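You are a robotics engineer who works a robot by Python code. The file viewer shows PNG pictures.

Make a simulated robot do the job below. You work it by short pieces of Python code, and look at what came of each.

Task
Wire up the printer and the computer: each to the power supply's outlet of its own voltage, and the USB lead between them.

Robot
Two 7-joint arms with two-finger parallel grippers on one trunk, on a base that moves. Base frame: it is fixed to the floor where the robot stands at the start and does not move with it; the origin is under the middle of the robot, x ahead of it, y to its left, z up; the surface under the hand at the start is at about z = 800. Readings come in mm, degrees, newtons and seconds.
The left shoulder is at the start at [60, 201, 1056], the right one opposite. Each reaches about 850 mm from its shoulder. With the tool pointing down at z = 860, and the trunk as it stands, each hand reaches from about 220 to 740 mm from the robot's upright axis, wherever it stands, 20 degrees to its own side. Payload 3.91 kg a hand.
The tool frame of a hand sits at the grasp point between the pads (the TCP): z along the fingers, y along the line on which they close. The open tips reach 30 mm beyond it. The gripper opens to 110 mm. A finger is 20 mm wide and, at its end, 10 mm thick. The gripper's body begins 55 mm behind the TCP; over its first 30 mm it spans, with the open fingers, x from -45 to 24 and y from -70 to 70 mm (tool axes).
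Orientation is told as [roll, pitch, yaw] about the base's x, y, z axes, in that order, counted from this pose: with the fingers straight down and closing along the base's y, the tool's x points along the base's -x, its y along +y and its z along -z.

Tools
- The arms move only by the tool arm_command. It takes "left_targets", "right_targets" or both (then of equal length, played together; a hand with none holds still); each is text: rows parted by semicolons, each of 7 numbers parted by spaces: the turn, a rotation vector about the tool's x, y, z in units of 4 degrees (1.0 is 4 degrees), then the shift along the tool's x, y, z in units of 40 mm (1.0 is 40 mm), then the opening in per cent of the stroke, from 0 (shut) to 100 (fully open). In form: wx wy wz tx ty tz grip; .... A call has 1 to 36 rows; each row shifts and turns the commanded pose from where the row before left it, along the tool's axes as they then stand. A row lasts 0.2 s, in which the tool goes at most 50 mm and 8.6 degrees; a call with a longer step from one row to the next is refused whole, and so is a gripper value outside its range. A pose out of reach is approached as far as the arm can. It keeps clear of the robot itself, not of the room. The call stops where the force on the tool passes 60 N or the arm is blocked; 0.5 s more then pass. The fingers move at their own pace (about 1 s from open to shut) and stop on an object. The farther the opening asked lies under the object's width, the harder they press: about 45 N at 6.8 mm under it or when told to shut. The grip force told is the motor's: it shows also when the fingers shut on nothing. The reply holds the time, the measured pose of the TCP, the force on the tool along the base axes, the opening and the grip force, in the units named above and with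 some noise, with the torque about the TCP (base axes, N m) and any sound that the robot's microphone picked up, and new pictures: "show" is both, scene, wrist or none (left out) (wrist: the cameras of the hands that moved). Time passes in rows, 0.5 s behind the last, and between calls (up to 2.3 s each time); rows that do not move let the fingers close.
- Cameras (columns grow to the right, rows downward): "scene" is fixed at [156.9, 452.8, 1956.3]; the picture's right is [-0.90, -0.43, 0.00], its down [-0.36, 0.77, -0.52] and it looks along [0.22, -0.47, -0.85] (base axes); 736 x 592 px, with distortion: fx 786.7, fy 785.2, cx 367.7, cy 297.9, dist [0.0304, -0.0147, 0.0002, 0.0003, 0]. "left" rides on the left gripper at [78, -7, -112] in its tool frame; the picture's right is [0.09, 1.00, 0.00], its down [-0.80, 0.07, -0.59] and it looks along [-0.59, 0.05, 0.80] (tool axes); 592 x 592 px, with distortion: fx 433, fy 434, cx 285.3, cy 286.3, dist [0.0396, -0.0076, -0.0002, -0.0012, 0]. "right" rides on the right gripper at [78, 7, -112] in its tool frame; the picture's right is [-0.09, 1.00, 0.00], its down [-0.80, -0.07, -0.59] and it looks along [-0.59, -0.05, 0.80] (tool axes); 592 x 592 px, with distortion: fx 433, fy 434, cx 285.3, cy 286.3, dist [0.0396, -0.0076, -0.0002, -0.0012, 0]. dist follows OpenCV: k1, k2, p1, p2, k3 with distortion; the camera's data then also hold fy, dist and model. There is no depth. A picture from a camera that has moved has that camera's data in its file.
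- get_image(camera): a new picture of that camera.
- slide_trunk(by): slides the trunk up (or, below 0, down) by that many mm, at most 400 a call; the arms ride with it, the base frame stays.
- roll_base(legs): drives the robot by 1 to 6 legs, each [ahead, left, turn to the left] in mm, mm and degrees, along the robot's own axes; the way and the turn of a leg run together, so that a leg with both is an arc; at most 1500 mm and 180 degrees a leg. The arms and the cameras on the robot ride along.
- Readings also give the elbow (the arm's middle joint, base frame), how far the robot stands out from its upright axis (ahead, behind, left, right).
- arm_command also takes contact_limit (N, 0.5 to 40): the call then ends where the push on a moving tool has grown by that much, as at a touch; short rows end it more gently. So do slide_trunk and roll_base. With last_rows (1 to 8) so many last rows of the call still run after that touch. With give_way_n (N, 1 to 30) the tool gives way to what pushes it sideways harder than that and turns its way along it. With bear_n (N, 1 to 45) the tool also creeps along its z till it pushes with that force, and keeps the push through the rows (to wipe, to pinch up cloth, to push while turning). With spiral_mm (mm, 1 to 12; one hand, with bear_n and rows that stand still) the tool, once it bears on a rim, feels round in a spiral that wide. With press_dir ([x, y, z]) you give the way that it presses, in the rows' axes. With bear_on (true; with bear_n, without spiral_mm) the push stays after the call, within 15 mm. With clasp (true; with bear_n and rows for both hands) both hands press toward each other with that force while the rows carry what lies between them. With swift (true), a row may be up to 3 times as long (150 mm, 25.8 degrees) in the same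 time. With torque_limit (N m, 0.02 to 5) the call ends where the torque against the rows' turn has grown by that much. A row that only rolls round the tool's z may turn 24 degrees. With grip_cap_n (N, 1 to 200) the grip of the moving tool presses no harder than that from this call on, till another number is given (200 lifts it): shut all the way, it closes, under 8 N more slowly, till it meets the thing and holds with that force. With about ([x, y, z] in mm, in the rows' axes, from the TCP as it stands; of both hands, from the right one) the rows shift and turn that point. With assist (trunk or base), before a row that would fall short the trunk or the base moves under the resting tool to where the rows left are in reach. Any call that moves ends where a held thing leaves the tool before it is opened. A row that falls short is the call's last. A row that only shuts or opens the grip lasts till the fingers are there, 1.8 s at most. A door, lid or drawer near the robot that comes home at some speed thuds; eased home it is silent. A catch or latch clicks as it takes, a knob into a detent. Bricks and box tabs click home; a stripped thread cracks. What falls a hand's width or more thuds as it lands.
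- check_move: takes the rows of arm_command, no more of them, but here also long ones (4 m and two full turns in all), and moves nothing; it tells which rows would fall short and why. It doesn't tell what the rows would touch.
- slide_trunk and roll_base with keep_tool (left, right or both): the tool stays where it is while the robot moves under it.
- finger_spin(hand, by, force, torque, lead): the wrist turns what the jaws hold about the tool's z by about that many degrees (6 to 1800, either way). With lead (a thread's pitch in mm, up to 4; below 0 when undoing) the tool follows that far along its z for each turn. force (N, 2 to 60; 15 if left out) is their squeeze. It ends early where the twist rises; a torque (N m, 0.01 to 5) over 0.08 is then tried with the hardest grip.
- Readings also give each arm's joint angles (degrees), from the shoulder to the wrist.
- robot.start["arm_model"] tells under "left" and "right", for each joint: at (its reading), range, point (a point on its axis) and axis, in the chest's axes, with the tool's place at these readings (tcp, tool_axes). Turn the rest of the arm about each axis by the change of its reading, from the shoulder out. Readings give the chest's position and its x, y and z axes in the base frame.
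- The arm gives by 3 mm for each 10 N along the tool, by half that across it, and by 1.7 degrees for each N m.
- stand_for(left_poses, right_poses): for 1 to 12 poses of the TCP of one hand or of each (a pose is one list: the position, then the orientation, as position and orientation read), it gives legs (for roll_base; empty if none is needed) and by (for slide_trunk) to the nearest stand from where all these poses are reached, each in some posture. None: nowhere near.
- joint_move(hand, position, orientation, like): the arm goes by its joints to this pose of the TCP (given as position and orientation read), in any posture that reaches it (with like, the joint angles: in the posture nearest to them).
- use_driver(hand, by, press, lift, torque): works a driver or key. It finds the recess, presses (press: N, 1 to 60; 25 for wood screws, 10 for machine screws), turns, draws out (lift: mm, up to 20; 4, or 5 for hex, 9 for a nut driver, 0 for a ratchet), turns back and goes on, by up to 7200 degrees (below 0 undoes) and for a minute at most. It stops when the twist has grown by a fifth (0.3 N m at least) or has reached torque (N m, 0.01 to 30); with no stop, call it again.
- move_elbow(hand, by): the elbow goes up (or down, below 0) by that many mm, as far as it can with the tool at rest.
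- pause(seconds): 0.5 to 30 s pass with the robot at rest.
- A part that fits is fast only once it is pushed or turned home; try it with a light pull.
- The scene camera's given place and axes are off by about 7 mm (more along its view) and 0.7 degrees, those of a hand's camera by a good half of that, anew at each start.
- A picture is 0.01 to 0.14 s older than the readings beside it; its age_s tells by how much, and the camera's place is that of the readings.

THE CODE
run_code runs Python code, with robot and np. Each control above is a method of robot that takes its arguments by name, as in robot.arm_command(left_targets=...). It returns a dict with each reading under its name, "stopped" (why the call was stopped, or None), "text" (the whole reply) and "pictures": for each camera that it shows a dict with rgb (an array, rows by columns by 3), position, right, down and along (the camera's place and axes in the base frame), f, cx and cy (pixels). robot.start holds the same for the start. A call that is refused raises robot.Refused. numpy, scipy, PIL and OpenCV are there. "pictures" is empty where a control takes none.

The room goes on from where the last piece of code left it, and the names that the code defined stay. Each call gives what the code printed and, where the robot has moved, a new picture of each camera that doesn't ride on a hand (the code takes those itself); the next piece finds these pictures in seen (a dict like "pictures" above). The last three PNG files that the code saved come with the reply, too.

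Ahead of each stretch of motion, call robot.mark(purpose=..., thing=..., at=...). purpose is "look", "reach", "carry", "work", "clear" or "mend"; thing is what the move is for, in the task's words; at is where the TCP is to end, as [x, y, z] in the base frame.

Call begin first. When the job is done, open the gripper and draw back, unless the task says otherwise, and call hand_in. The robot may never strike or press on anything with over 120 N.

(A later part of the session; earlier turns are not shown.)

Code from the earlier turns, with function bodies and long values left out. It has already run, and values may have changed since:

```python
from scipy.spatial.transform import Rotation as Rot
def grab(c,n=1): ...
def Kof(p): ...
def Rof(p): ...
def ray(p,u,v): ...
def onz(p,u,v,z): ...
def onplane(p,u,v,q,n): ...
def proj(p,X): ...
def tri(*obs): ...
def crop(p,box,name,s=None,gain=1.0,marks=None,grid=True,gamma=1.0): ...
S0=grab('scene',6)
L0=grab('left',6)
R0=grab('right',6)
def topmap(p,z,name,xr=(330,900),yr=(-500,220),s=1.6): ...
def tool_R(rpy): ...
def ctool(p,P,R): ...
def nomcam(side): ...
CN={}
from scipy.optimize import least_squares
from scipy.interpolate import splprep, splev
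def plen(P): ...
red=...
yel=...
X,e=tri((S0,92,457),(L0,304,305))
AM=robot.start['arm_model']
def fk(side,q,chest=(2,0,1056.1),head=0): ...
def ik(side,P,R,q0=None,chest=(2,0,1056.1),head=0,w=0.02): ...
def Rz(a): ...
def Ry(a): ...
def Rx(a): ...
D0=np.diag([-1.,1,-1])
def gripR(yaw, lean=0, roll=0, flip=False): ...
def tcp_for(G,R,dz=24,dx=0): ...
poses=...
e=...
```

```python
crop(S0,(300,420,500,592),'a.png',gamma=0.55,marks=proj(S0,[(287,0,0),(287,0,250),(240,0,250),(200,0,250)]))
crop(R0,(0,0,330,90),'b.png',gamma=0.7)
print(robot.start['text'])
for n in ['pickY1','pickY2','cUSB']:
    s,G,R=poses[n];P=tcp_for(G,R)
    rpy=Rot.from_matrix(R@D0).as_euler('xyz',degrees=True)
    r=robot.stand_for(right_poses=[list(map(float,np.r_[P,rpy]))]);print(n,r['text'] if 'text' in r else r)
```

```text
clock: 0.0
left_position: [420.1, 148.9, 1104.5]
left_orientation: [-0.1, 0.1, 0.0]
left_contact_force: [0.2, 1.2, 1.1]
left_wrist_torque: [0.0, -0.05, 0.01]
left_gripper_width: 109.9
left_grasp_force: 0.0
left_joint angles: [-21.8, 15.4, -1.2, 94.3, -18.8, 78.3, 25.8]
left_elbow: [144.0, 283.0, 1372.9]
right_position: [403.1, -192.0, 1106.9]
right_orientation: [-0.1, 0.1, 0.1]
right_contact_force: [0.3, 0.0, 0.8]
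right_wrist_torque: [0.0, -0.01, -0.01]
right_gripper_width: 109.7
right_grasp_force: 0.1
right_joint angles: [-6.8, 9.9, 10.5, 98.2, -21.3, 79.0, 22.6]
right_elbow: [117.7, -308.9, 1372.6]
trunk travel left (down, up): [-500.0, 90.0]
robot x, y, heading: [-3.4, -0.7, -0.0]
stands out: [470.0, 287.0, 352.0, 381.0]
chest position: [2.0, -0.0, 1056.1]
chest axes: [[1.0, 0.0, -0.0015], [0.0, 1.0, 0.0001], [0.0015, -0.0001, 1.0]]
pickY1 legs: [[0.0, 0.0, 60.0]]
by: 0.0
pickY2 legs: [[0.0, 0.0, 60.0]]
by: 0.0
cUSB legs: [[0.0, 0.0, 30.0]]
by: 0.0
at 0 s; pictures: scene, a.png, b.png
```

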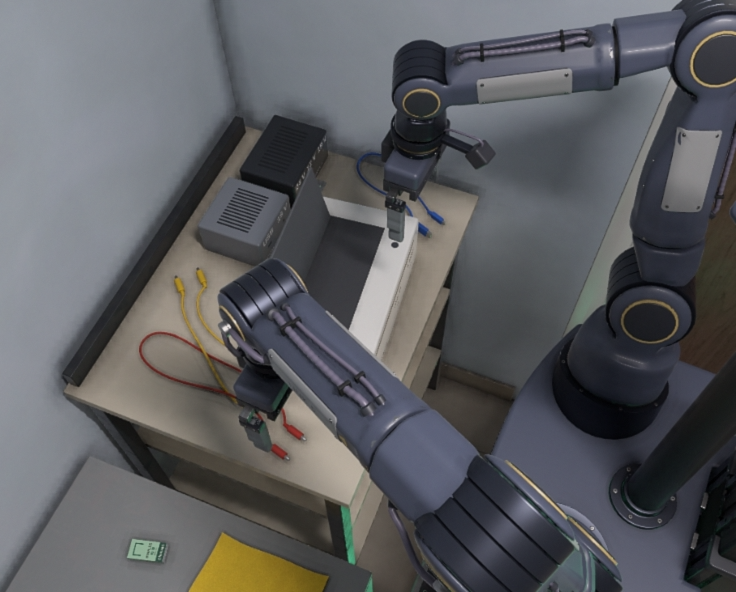

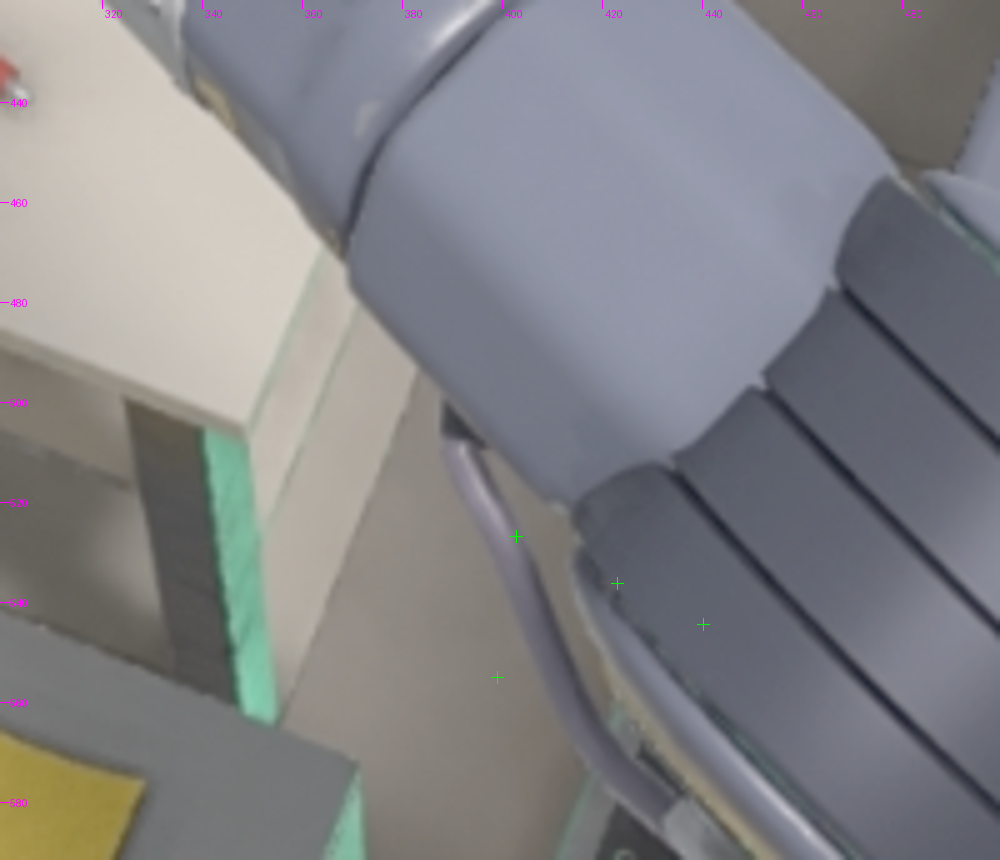

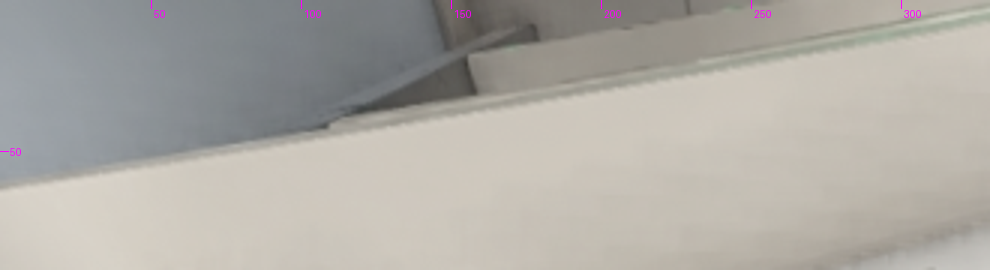

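```python
from scipy.spatial.transform import Slerp, RotationSpline
from scipy.interpolate import CubicSpline, PchipInterpolator
LAST=dict(robot.start)
CMD={s:[np.array(LAST[s+'_position'],float),tool_R(LAST[s+'_orientation']),100.] for s in ['left','right']}
for s,p in [('left',L0),('right',R0)]:
    CMD[s][0]=p['position']-CMD[s][1]@CN[s]['position']
def meas(s,r=None):
    r=r or LAST; return np.array(r[s+'_position'],float),tool_R(r[s+'_orientation'])
def rpy(R): return Rot.from_matrix(R@D0).as_euler('xyz',degrees=True)
def path(side,wps,v=36,w=7.0,blend=40,ease=True,start=None):
    """wps: list of (P,R,grip); corners are rounded; returns sampled poses"""
    P0,R0_,g0=start or CMD[side]
    W=[(np.array(P0,float),R0_,g0)]+[(np.array(p,float),r,g) for p,r,g in wps]
    dense=[];
    for (a,Ra,ga),(b,Rb,gb) in zip(W[:-1],W[1:]):
        rv=Rot.from_matrix(Ra.T@Rb).as_rotvec()
        c=max(np.linalg.norm(b-a)/v,np.degrees(np.linalg.norm(rv))/w,0.05)
        n=max(1,int(round(c*40)))
        for t in np.arange(n)/n: dense.append(np.r_[a+(b-a)*t,(Ra@Rot.from_rotvec(rv*t).as_matrix()).ravel(),ga+(gb-ga)*t])
    dense.append(np.r_[W[-1][0],W[-1][1].ravel(),W[-1][2]]);D=np.array(dense)
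    k=int(40*blend/v) if ease else 0
    if k>1:
        D=np.vstack([np.repeat(D[:1],k,0),D,np.repeat(D[-1:],k,0)])
        ker=np.ones(k+1)/(k+1);D=np.array([np.convolve(D[:,i],ker,'valid') for i in range(13)]).T
    n=max(1,int(np.ceil((len(D)-1)/40)));out=[]
    for t in np.linspace(0,len(D)-1,n+1)[1:]:
        d=D[int(round(t))];U,_,Vt=np.linalg.svd(d[3:12].reshape(3,3));out.append((d[:3],U@Vt,float(np.clip(d[12],0,100))))
    return out
def rows(side,ps,start=None):
    P,R,_=start or CMD[side];o=[]
    for p,r,g in ps:
        wv=np.degrees(Rot.from_matrix(R.T@r).as_rotvec())/4;t=R.T@(p-P)/40
        o.append(' '.join(f'{x:.4f}' for x in np.r_[wv,t])+f' {g:.1f}');P,R=p,r
    return '; '.join(o)
def brief(r,sides):
    print('t',r.get('clock'),'stopped:',r['stopped'])
    for s in sides:
        print(s,'P',r[s+'_position'],'rpy',r[s+'_orientation'],'F',r[s+'_contact_force'],'T',r[s+'_wrist_torque'],'w',r[s+'_gripper_width'],'gf',r[s+'_grasp_force'],'\n  q',r[s+'_joint angles'],'elbow',r[s+'_elbow'],'cmd',CMD[s][0],rpy(CMD[s][1]))
    std=('clock','left_','right_','trunk travel','robot x','stands out','chest ')
    for l in r['text'].split('\n'):
        if l.strip() and not l.startswith(std): print('  >',l)
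def run(quiet=False,**kw):
    global LAST
    ps={s:kw.pop(s) for s in ['left','right'] if s in kw}
    n=max(len(p) for p in ps.values())
    for s in ps: ps[s]=list(ps[s])+[ps[s][-1]]*(n-len(ps[s]))
    r=robot.arm_command(**{s+'_targets':rows(s,p) for s,p in ps.items()},**kw);LAST=r
    for s,p in ps.items():
        if r['stopped'] or 'bear_n' in kw or 'give_way_n' in kw: CMD[s]=[*meas(s),p[-1][2]]
        else: CMD[s]=list(p[-1])
    if not quiet: brief(r,list(ps))
    return r
# room model
ZT=808.
def box(o,yaw,lo,hi,tilt=0): return (np.array(o,float),Rz(yaw)@Ry(tilt),np.array(lo,float),np.array(hi,float))
ENV=dict(table=box((348,-150,ZT),3.3,(0,-315,-30),(490,305,0)),
 printer=box((423,-299,ZT),8.3,(0,0,0),(169,293,112)),
 support=box((423+132*.9895,-299+132*.1444,920),8.3,(0,36,0),(5,257,102),tilt=17),
 comp=box((650,-158,ZT),3,(0,-117,0),(114,0,73)),
 psu=box((657,-296,ZT),3,(0,-145,0),(107,0,73)),
 rwall=box((125,-487,0),3.3,(0,-100,0),(900,0,2500)),
 bwall=box((850,-150,0),3.3,(0,-400,0),(100,900,2500)),
 ledge=box((820,-150,ZT),3.3,(0,-290,0),(25,310,35)))
def boxpts(lo,hi,st=7):
    g=[np.linspace(a,b,max(2,int((b-a)/st)+1)) for a,b in zip(lo,hi)]
    return np.array(np.meshgrid(*g)).reshape(3,-1).T
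def cylpts(r,z0,z1):
    a=np.linspace(0,2*np.pi,24,endpoint=False)
    return np.array([(r*np.cos(x),r*np.sin(x),z) for x in a for z in np.linspace(z0,z1,8)])
def hand_parts(side,width):
    h=width/2;c=CN[side];Rc=Rof(c)
    return dict(fing=np.vstack([boxpts((-10,h,5),(10,h+10,30),5),boxpts((-10,-h-10,5),(10,-h,30),5),boxpts((-11,h,-55),(11,h+17,5),5),boxpts((-11,-h-17,-55),(11,-h,5),5)]),
      body=boxpts((-24,-58,-112),(24,58,-55)),side=boxpts((-45,-25,-112),(-24,25,-60)),wrist=cylpts(39,-190,-112),
      cam=np.vstack([boxpts((-15,-15,-32),(15,15,2))@Rc.T+c['position'],boxpts((35,-12,-145),(75,12,-125))]))
def sd(b,X):
    o,R,lo,hi=b;Y=(X-o)@R;d=np.maximum(lo-Y,Y-hi)
    return np.linalg.norm(np.maximum(d,0),axis=1)+np.minimum(d.max(1),0)
def stance():
    ax=np.array(LAST['chest axes']);return np.array(LAST['chest position'],float),np.degrees(np.arctan2(ax[0][1],ax[0][0]))
def clear(side,ps,thr=25,q0=None,st=None,arm=True,pr=True):
    res={};q=np.array(LAST[side+'_joint angles'] if q0 is None else q0,float);ch,hd=st or stance();me=0
    for i,(P,R,g) in enumerate(ps):
        parts={k:(v@R.T+P,0) for k,v in hand_parts(side,g*1.1).items()}
        if arm:
            q,e=ik(side,P,R,q,ch,hd);me=max(me,e);_,_,pt,ax=fk(side,q,ch,hd);T=np.linspace(0,1,15)[:,None]
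            parts['wj']=(pt[5]+ax[5]*np.linspace(-18,18,3)[:,None],38);parts['fore']=(pt[5]+(pt[3]-pt[5])*T,42);parts['elbow']=(pt[3][None],62)
        for k,(X,r) in parts.items():
            for n,b in ENV.items():
                d=sd(b,X).min()-r
                if d<thr and d<res.get((k,n),(1e9,))[0]:res[(k,n)]=(round(float(d),1),i)
    if pr: print(len(ps),'rows; clear:',res,'\n  q_end',q.round(0),'ikerr',round(me,1))
    return res,q
def chk(side,ps,start=None):
    r=robot.check_move(**{side+'_targets':rows(side,ps,start)});print('check:',r['text'][:600])
print(CMD)
pl=path('left',[((545,110,1015),gripR(0),60)])
clear('left',pl);chk('left',pl)
```

```text
{'left': [array([ 420.1,  149.3, 1103.8]), array([[-1., -0., -0.],
       [-0.,  1., -0.],
       [ 0., -0., -1.]]), 100.0], 'right': [array([ 401.2, -193.2, 1104.8]), array([[-1., -0., -0.],
       [-0.,  1., -0.],
       [ 0., -0., -1.]]), 100.0]}
6 rows; clear: {} 
  q_end [-18.  41.  -2.  74. -19.  72.  23.] ikerr 0.0
check: every row is in reach
at 0 s; pictures: scene
```

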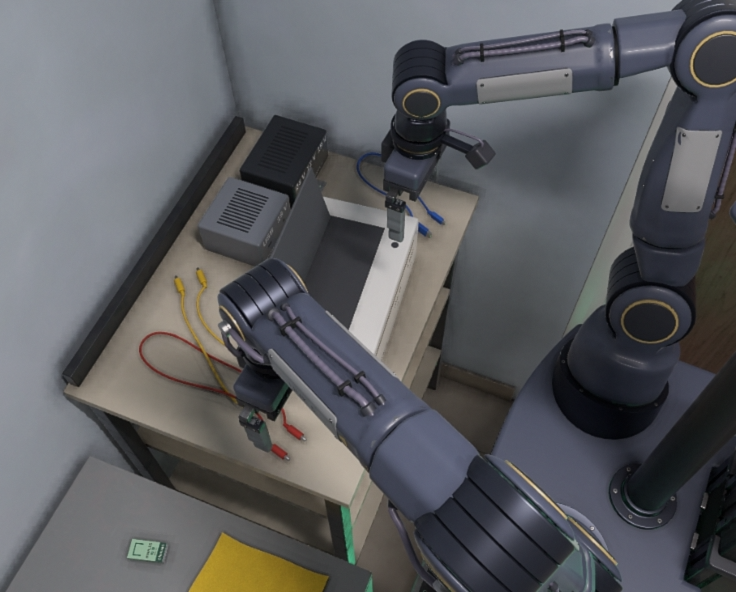

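```python
VIEWS={'S0':S0,'L0':L0,'R0':R0}
def shot(side,name,n=5,save=True):
    p=grab(side,n);p['side']=side;VIEWS[name]=p
    if side!='scene': p['cmd']=(CMD[side][0].copy(),CMD[side][1].copy());p['meas']=meas(side)
    if save: crop(p,(0,0,p['rgb'].shape[1],p['rgb'].shape[0]),name+'.png',s=2,gamma=0.8)
    return p
S0['side']='scene';L0['side']='left';R0['side']='right'
robot.mark(purpose='reach',thing='red power lead, twisted round the yellow one',at=[640,85,838])
r=run(left=path('left',[((550,110,1000),gripR(0),70)]))
L1=shot('left','L1');S1=shot('scene','S1')
print(L1['position'],L1['position']-meas('left')[1]@CN['left']['position'])
```

```text
t 2.5 stopped: None
left P [549.1, 109.4, 1001.2] rpy [0.0, 0.0, 0.0] F [-0.7, 0.5, 0.0] T [0.02, -0.03, 0.0] w 77.3 gf 0.1 
  q [-17.3, 42.2, -2.5, 74.4, -18.9, 69.8, 22.9] elbow [276.6, 221.9, 1314.4] cmd [ 550.  110. 1000.] [0. 0. 0.]
  > left joints allow a turn about the tool's z of: [210.0, -190.0]
[ 472.1  103.1 1112.7] [ 550.1  110.1 1000.7]
at 2 s; pictures: scene, L1.png, S1.png
```

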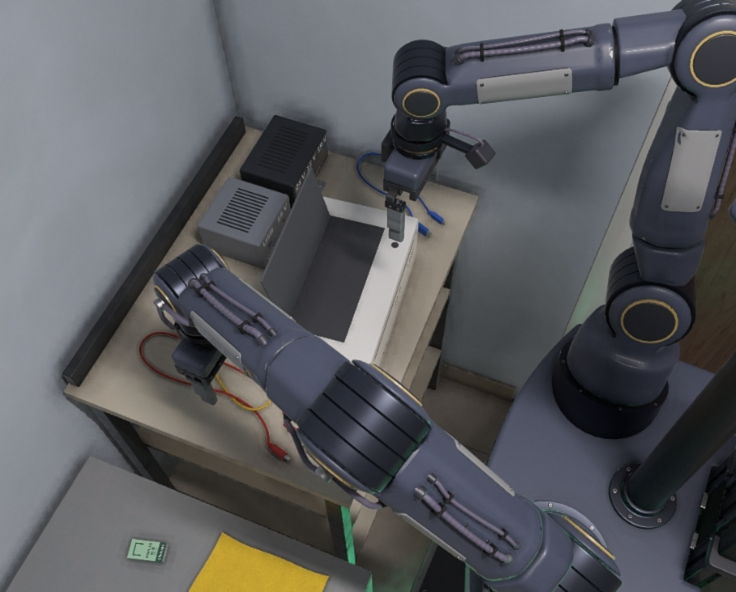

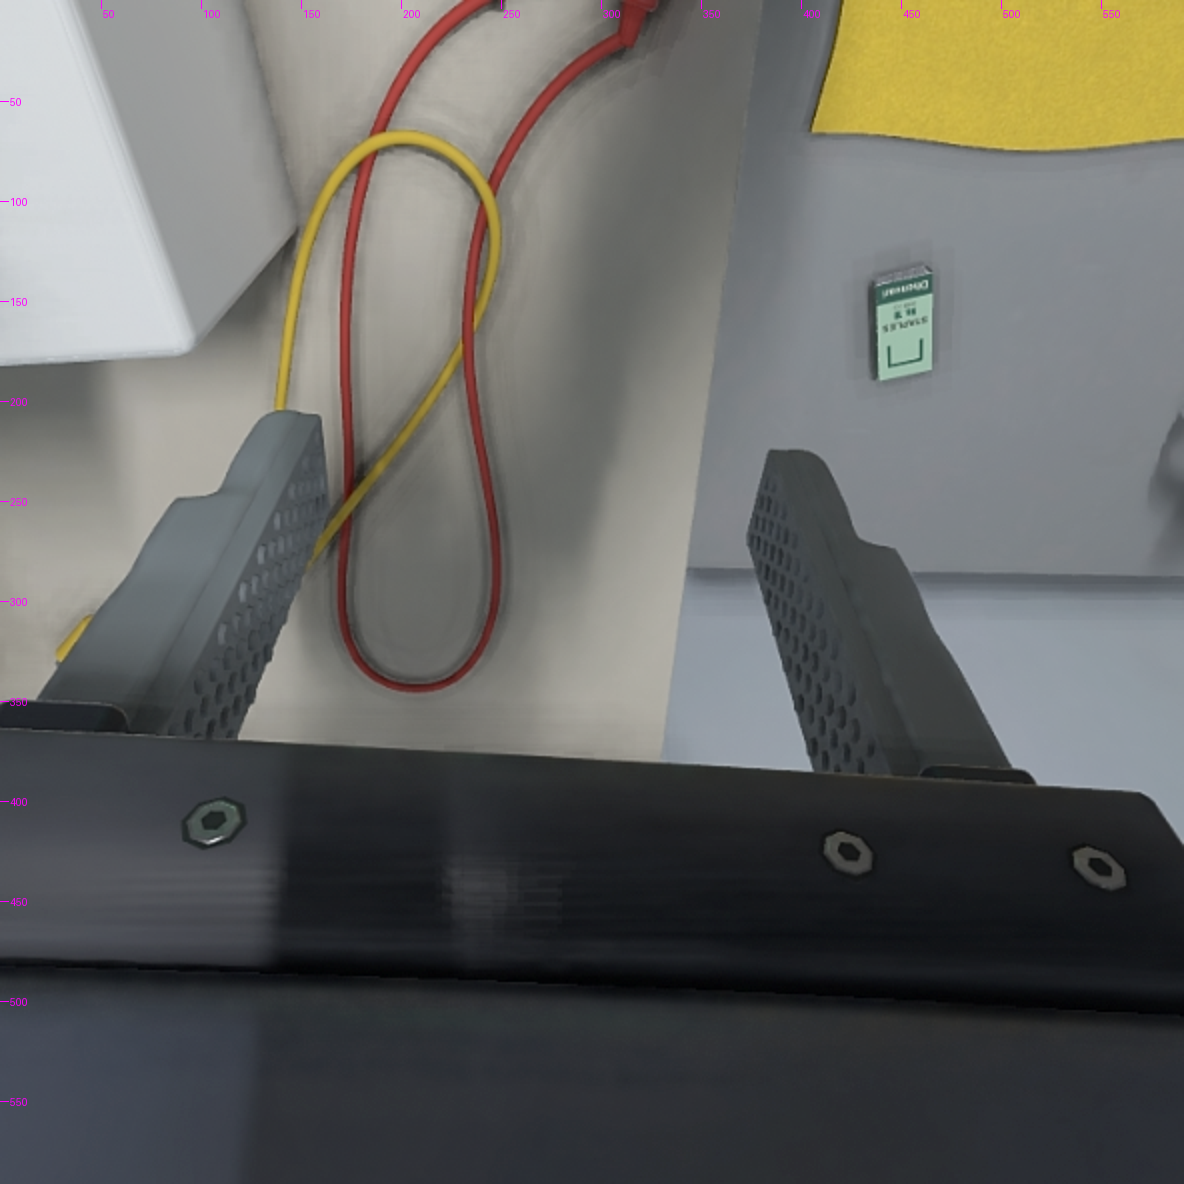

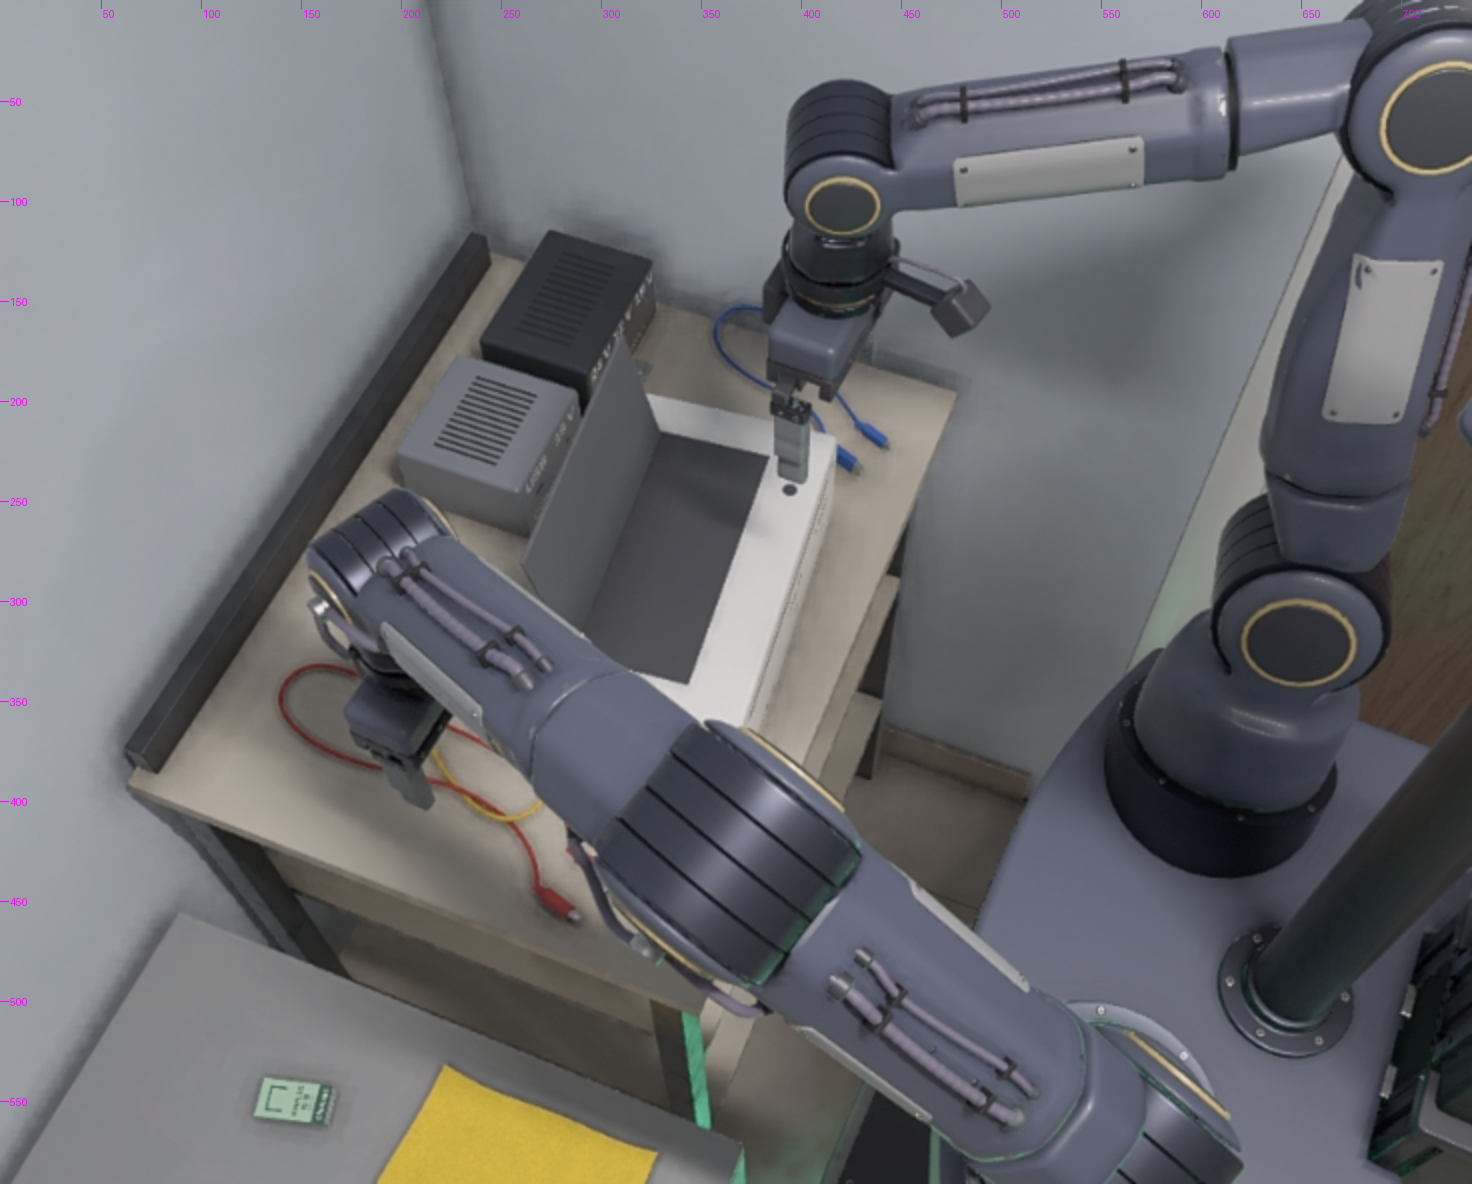

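```python
for n,a,b in [('x1',(171.5,189.5),(186,73)),('c2',(209,203),(244,97)),('c1',(204,243),(233,168)),('c3',(165,296),(173.5,253)),('rear',(249.5,163),(313,19)),('prn_b',(148,208),(147,115)),('cloth',(339,151),(405,65))]:
    print(n,tri((L0,*a),(L1,*b)))
print([onz(L1,u,v,806) for u,v in [(233,168),(236,200),(241,230),(246,260),(248,285)]])
print('support left top',onplane(S1,260.5,281,(556,-30,0),(-0.144,0.9895,0)),onz(S1,260.5,281,1017),onz(S1,311,167,1017),onz(S1,330,216,920),onz(S1,344,341,920),onz(S1,385,227.5,920))
```

```text
x1 (array([537.3,  43. , 797.1]), [0.5, 0.5])
c2 (array([547.6,  81.5, 800. ]), [0.6, 0.6])
c1 (array([599.8,  74.2, 794.6]), [0.7, 0.7])
c3 (array([686.3,  22.3, 785.6]), [0.4, 0.4])
rear (array([499.1, 122.1, 805.5]), [0.5, 0.5])
prn_b (array([574.8,   7.8, 769.6]), [0.4, 0.4])
cloth (array([550.6, 239.3, 594.5]), [0.3, 0.3])
[array([595.4,  75.9, 806. ]), array([620.6,  78.5, 806. ]), array([646.3,  83. , 806. ]), array([674.7,  87.9, 806. ]), array([700.7,  90.6, 806. ])]
support left top [ 554.1  -30.3 1011.1] [ 551.6  -27.2 1017. ] [ 584.2 -245.4 1017. ] [ 551.4 -237.2  920. ] [427.2 -36.8 920. ] [ 459.6 -254.5  920. ]
at 2 s; pictures: none, as the robot has not moved
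```

```python
pl=path('left',[((640,84,900),gripR(4),30),((640,84,868),gripR(4),24)])
clear('left',pl)
r=run(left=pl)
L2=shot('left','L2');S2=shot('scene','S2')
```

```text
6 rows; clear: {} 
  q_end [-13.  69.  -3.  49. -18.  67.  23.] ikerr 0.0
t 4.0 stopped: None
left P [639.0, 83.0, 868.7] rpy [0.2, 0.2, 4.1] F [-0.5, 0.1, 0.8] T [-0.01, -0.01, 0.03] w 26.4 gf 0.1 
  q [-13.0, 68.3, -3.7, 50.0, -17.8, 67.0, 23.3] elbow [363.7, 177.8, 1199.0] cmd [640.  84. 868.] [0. 0. 4.]
  > left joints allow a turn about the tool's z of: [210.0, -170.0]
at 4 s; pictures: scene, L2.png, S2.png
```

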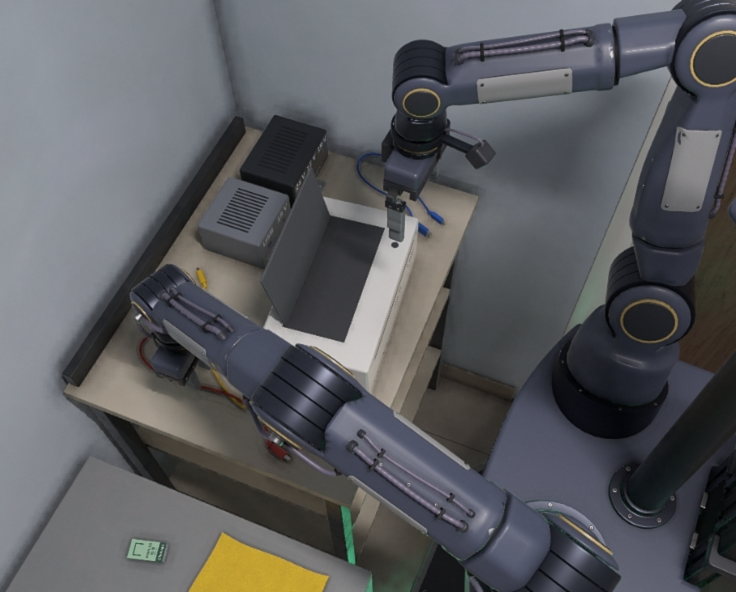

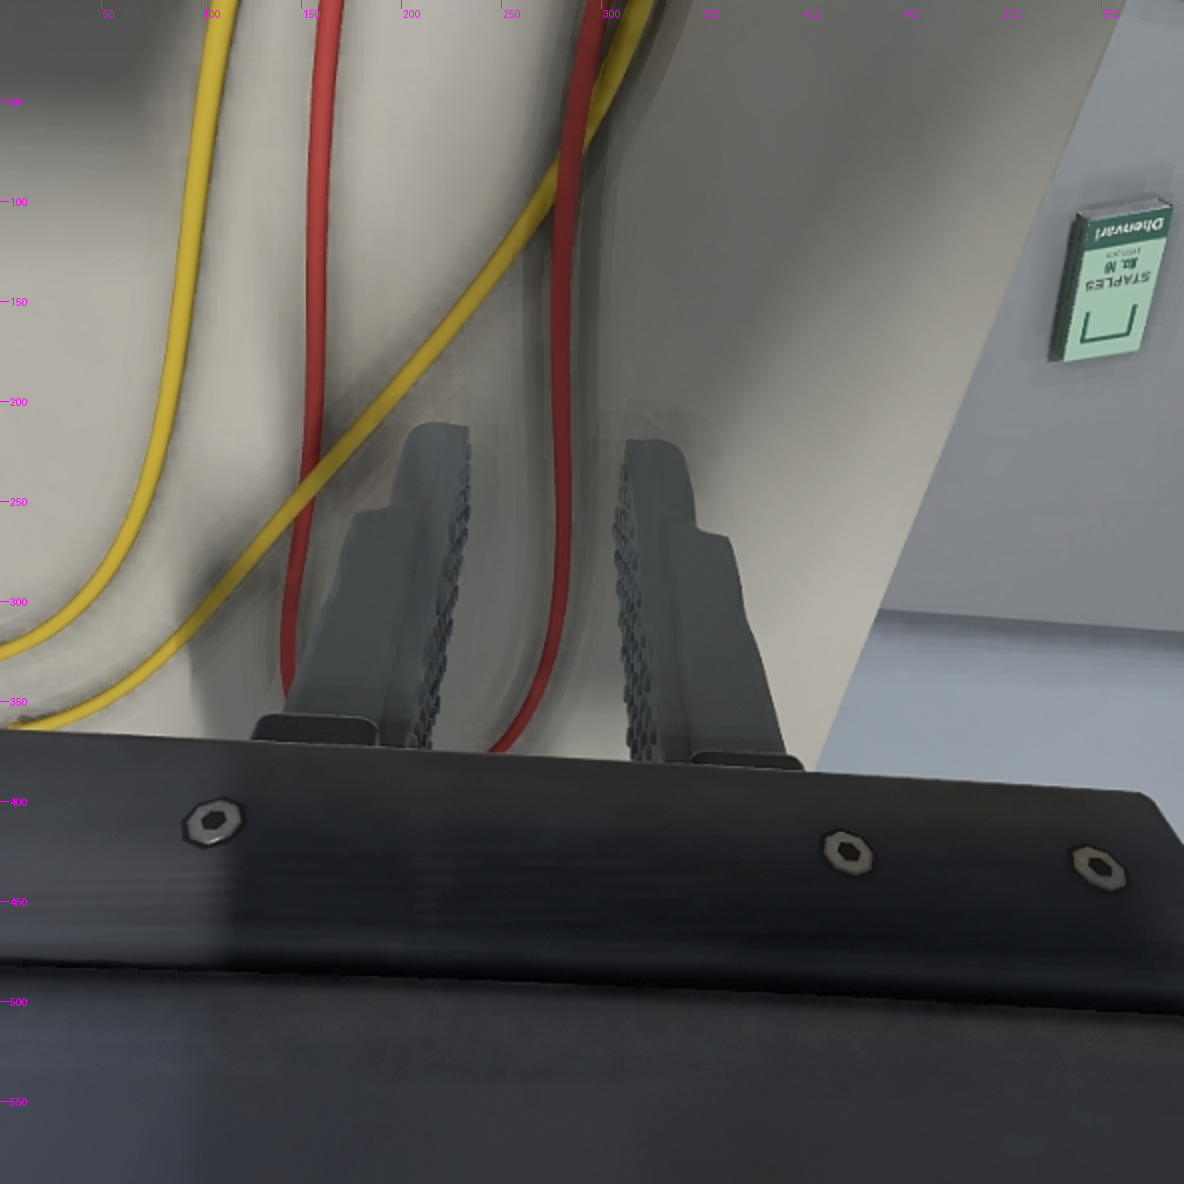

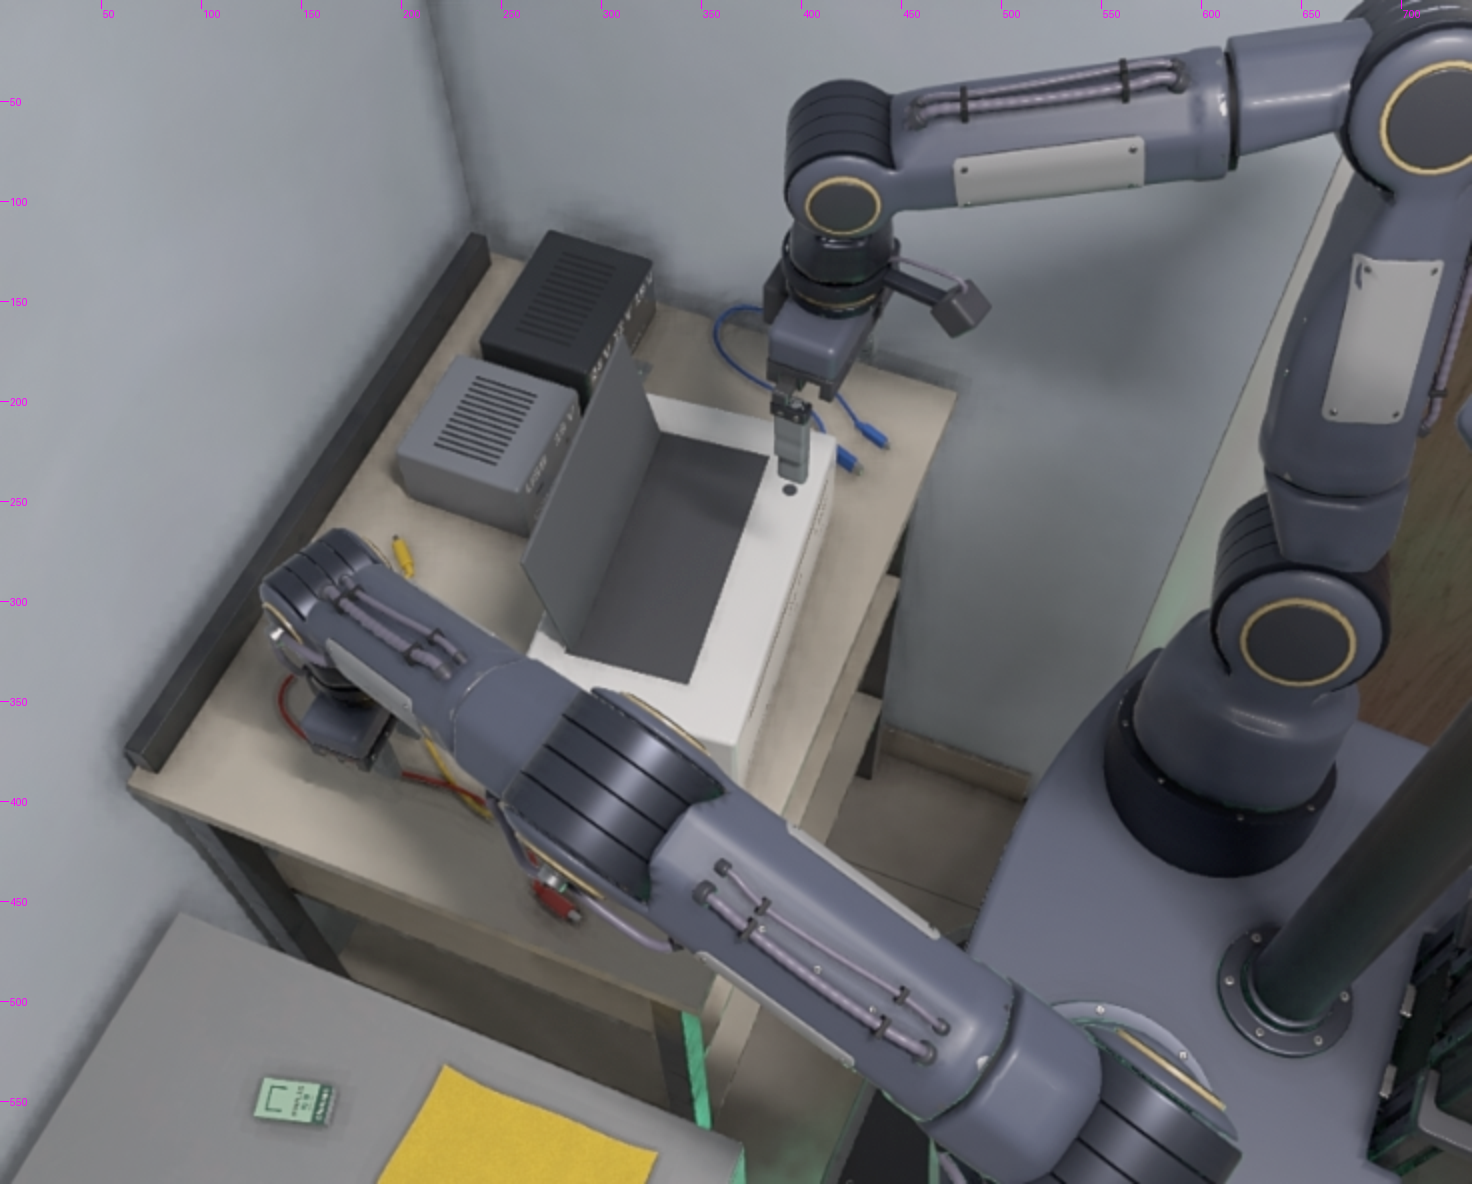

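```python
print(tri((L1,233,168),(L2,283,82)),tri((L1,173.5,253),(L2,153.5,241)))
R=gripR(4)
pl=[(np.array([640,85,z]),R,24) for z in [858,850,844,840,837,834,831,828,825,822,819]]
r=run(left=pl,contact_limit=3)
L3=shot('left','L3')
```

```text
(array([595.8,  76.4, 805.9]), [0.6, 0.6]) (array([640.7,  40.3, 855.4]), [0.4, 0.4])
t 6.8 stopped: stopped in row 10 (left hand): the force on the tool changed by as much as was asked; the commanded pose now lies on the row's line, as far along as the tool got
left P [638.5, 84.4, 829.6] rpy [0.1, 0.1, 4.1] F [-0.4, 0.5, 0.9] T [-0.03, 0.01, 0.03] w 26.4 gf 0.0 
  q [-11.8, 71.7, -4.1, 50.1, -17.9, 63.1, 23.3] elbow [373.4, 176.8, 1178.8] cmd [638.5  84.4 829.6] [0.1 0.1 4.1]
  > left joints allow a turn about the tool's z of: [210.0, -170.0]
  > stopped in row 10 (left hand): the force on the tool changed by as much as was asked; the commanded pose now lies on the row's line, as far along as the tool got
at 7 s; pictures: scene, L3.png
```

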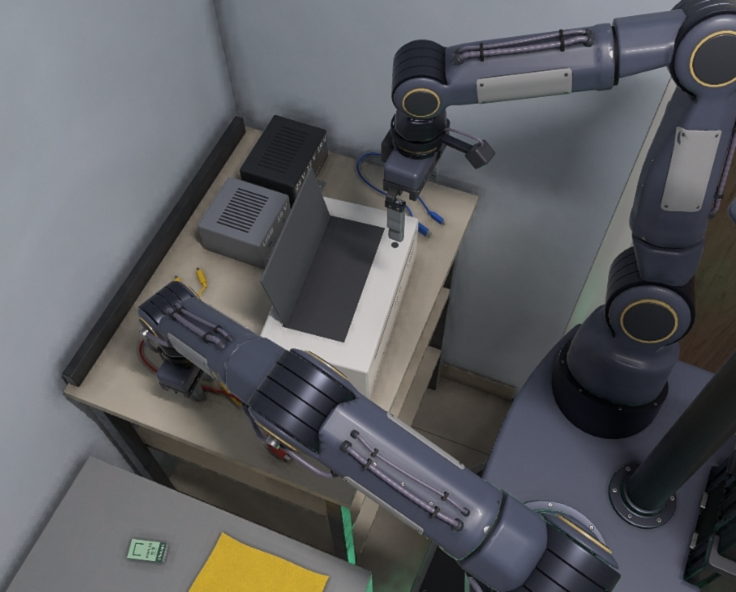

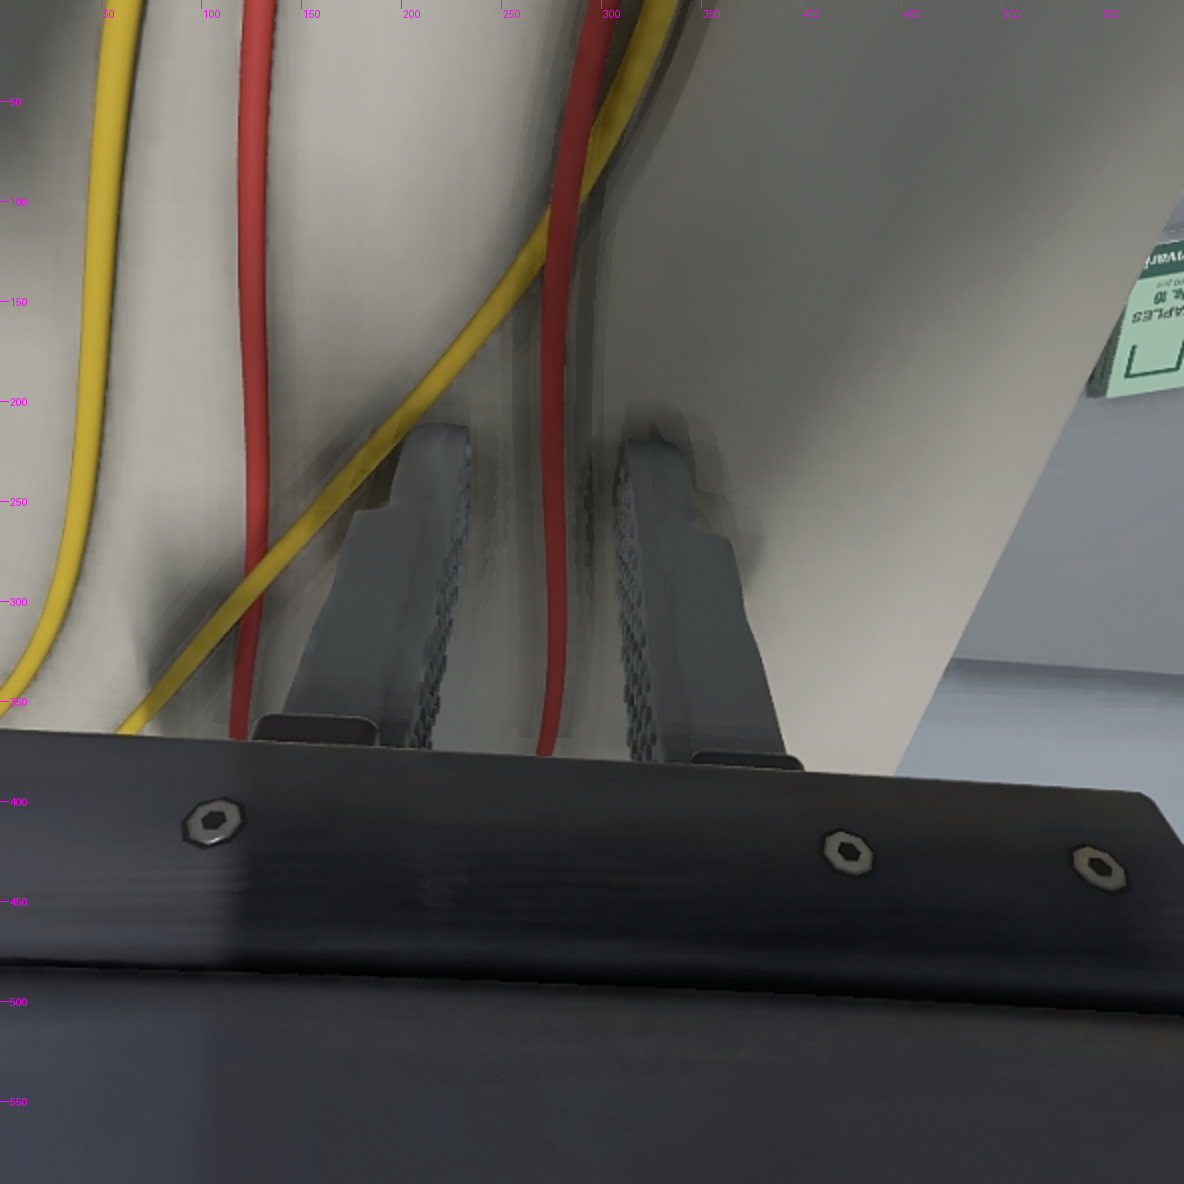

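```python
print(L3['position']-meas('left')[1]@CN['left']['position'])
def run(quiet=False,**kw):
    global LAST
    ps={s:kw.pop(s) for s in ['left','right'] if s in kw}
    n=max(len(p) for p in ps.values())
    for s in ps: ps[s]=list(ps[s])+[ps[s][-1]]*(n-len(ps[s]))
    r=robot.arm_command(**{s+'_targets':rows(s,p) for s,p in ps.items()},**kw);LAST=r
    for s,p in ps.items():
        if 'bear_n' in kw or 'give_way_n' in kw: CMD[s]=[*meas(s),p[-1][2]]
        elif r['stopped']:
            M,_=meas(s);Q=[tuple(CMD[s])]+p;best=None
            for a,b in zip(Q[:-1],Q[1:]):
                d=b[0]-a[0];t=np.clip((M-a[0])@d/max(d@d,1e-9),0,1);X=a[0]+t*d;e=np.linalg.norm(X-M)
                if best is None or e<best[0]: best=(e,X,a[1]@Rot.from_rotvec(t*Rot.from_matrix(a[1].T@b[1]).as_rotvec()).as_matrix(),b[2])
            CMD[s]=list(best[1:])
        else: CMD[s]=list(p[-1])
    if not quiet: brief(r,list(ps))
    return r
CMD['left']=[np.array([640,85,829.4]),gripR(4),24]
def grip(side,g,**kw):
    P,R,_=CMD[side];return run(**{side:[(P,R,g)]},**kw)
robot.mark(purpose='work',thing='red power lead: untwist it from the yellow one',at=[585,100,1045])
r=grip('left',0,grip_cap_n=20)
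if r['left_gripper_width']>0.8:
    r=run(left=path('left',[((625,90,900),gripR(4),0),((590,98,980),gripR(2),0),((585,100,1045),gripR(0),0)],v=22))
L4=shot('left','L4');S4=shot('scene','S4')
```

```text
[639.9  84.4 828.9]
t 8.4 stopped: None
left P [639.7, 85.8, 830.5] rpy [0.0, -0.2, 4.1] F [-0.4, 0.4, 0.6] T [-0.02, 0.0, -0.01] w 2.5 gf 37.6 
  q [-11.7, 71.5, -4.1, 50.4, -17.9, 62.7, 23.3] elbow [374.9, 176.7, 1180.7] cmd [640.   85.  829.4] [0. 0. 4.]
  > left joints allow a turn about the tool's z of: [210.0, -170.0]
t 11.4 stopped: None
left P [584.3, 99.6, 1046.8] rpy [0.0, -0.1, 0.3] F [-0.2, 0.1, -0.2] T [0.01, 0.02, 0.0] w 3.1 gf 20.4 
  q [-18.8, 46.7, -3.1, 58.7, -17.1, 80.9, 20.5] elbow [294.4, 208.1, 1301.2] cmd [ 585.  100. 1045.] [0. 0. 0.]
  > left joints allow a turn about the tool's z of: [210.0, -180.0]
at 13 s; pictures: scene, L4.png, S4.png
```

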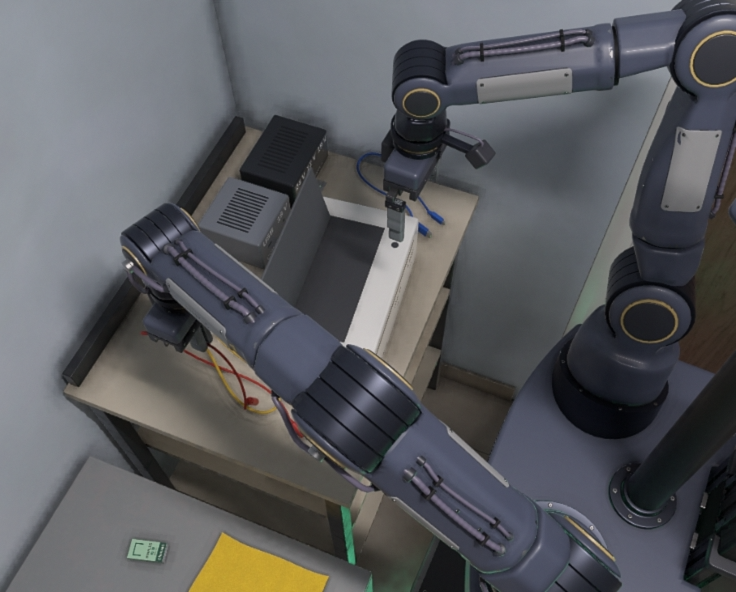

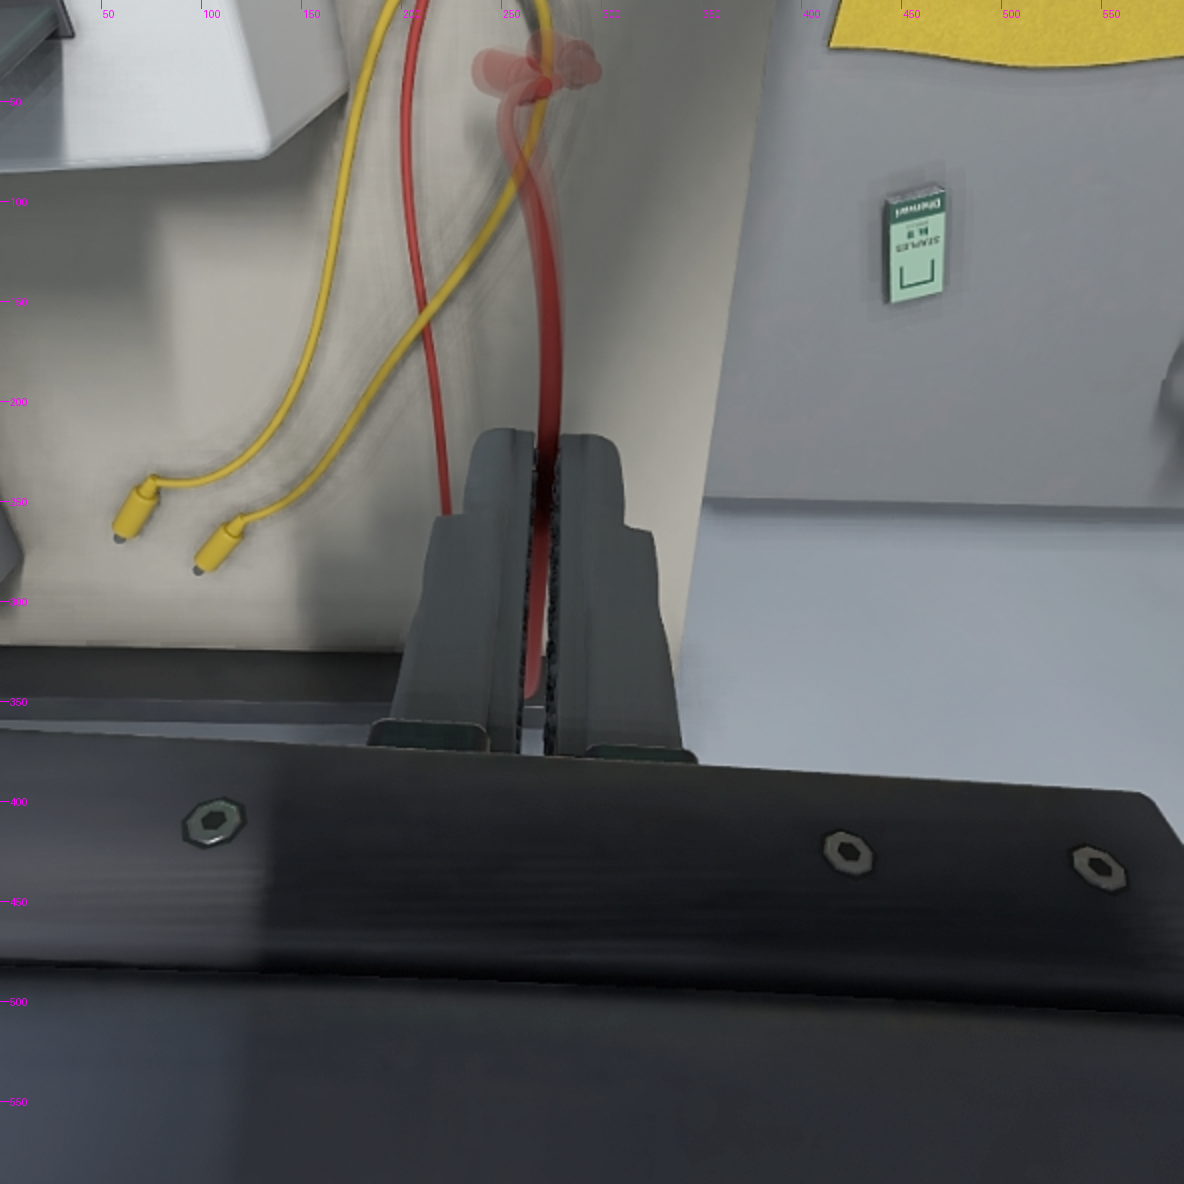

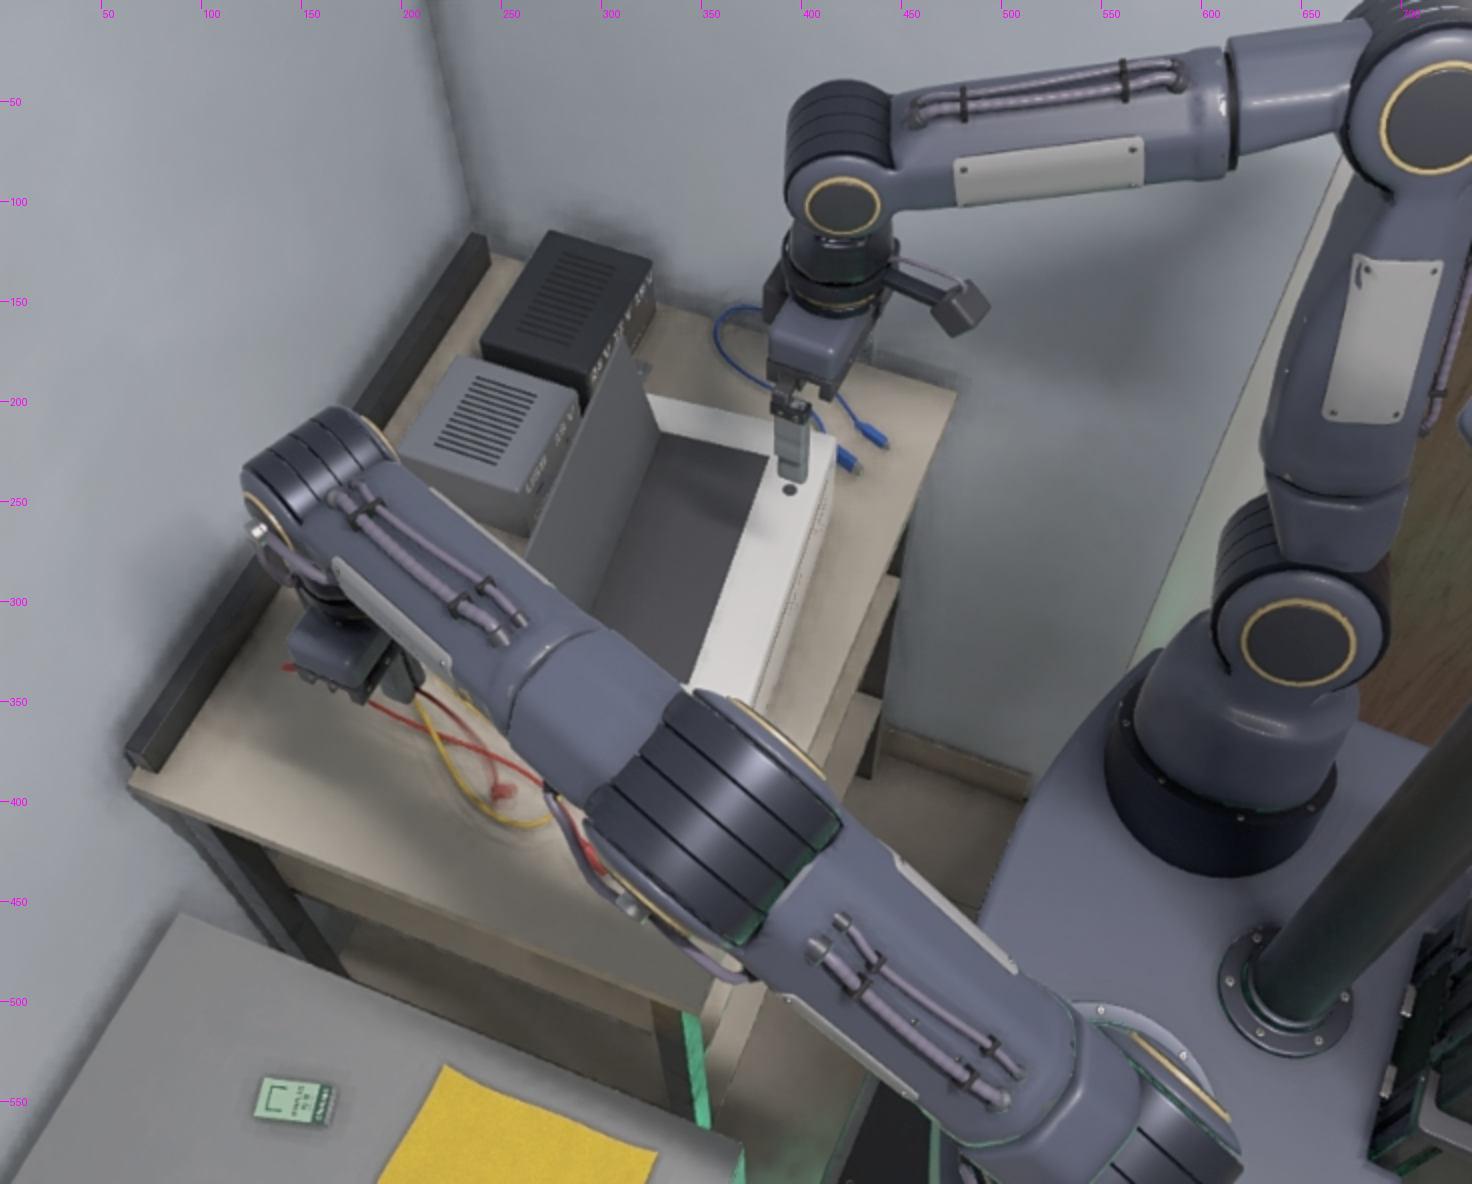

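```python
ZT=800.
L4=shot('left','L4',n=1);S4=shot('scene','S4',n=1,save=False)
crop(S4,(130,300,330,480),'a.png')
topmap(L4,802,'b.png',xr=(480,830),yr=(-150,220),s=3)
```

```text
at 15 s; pictures: L4.png, a.png, b.png
```

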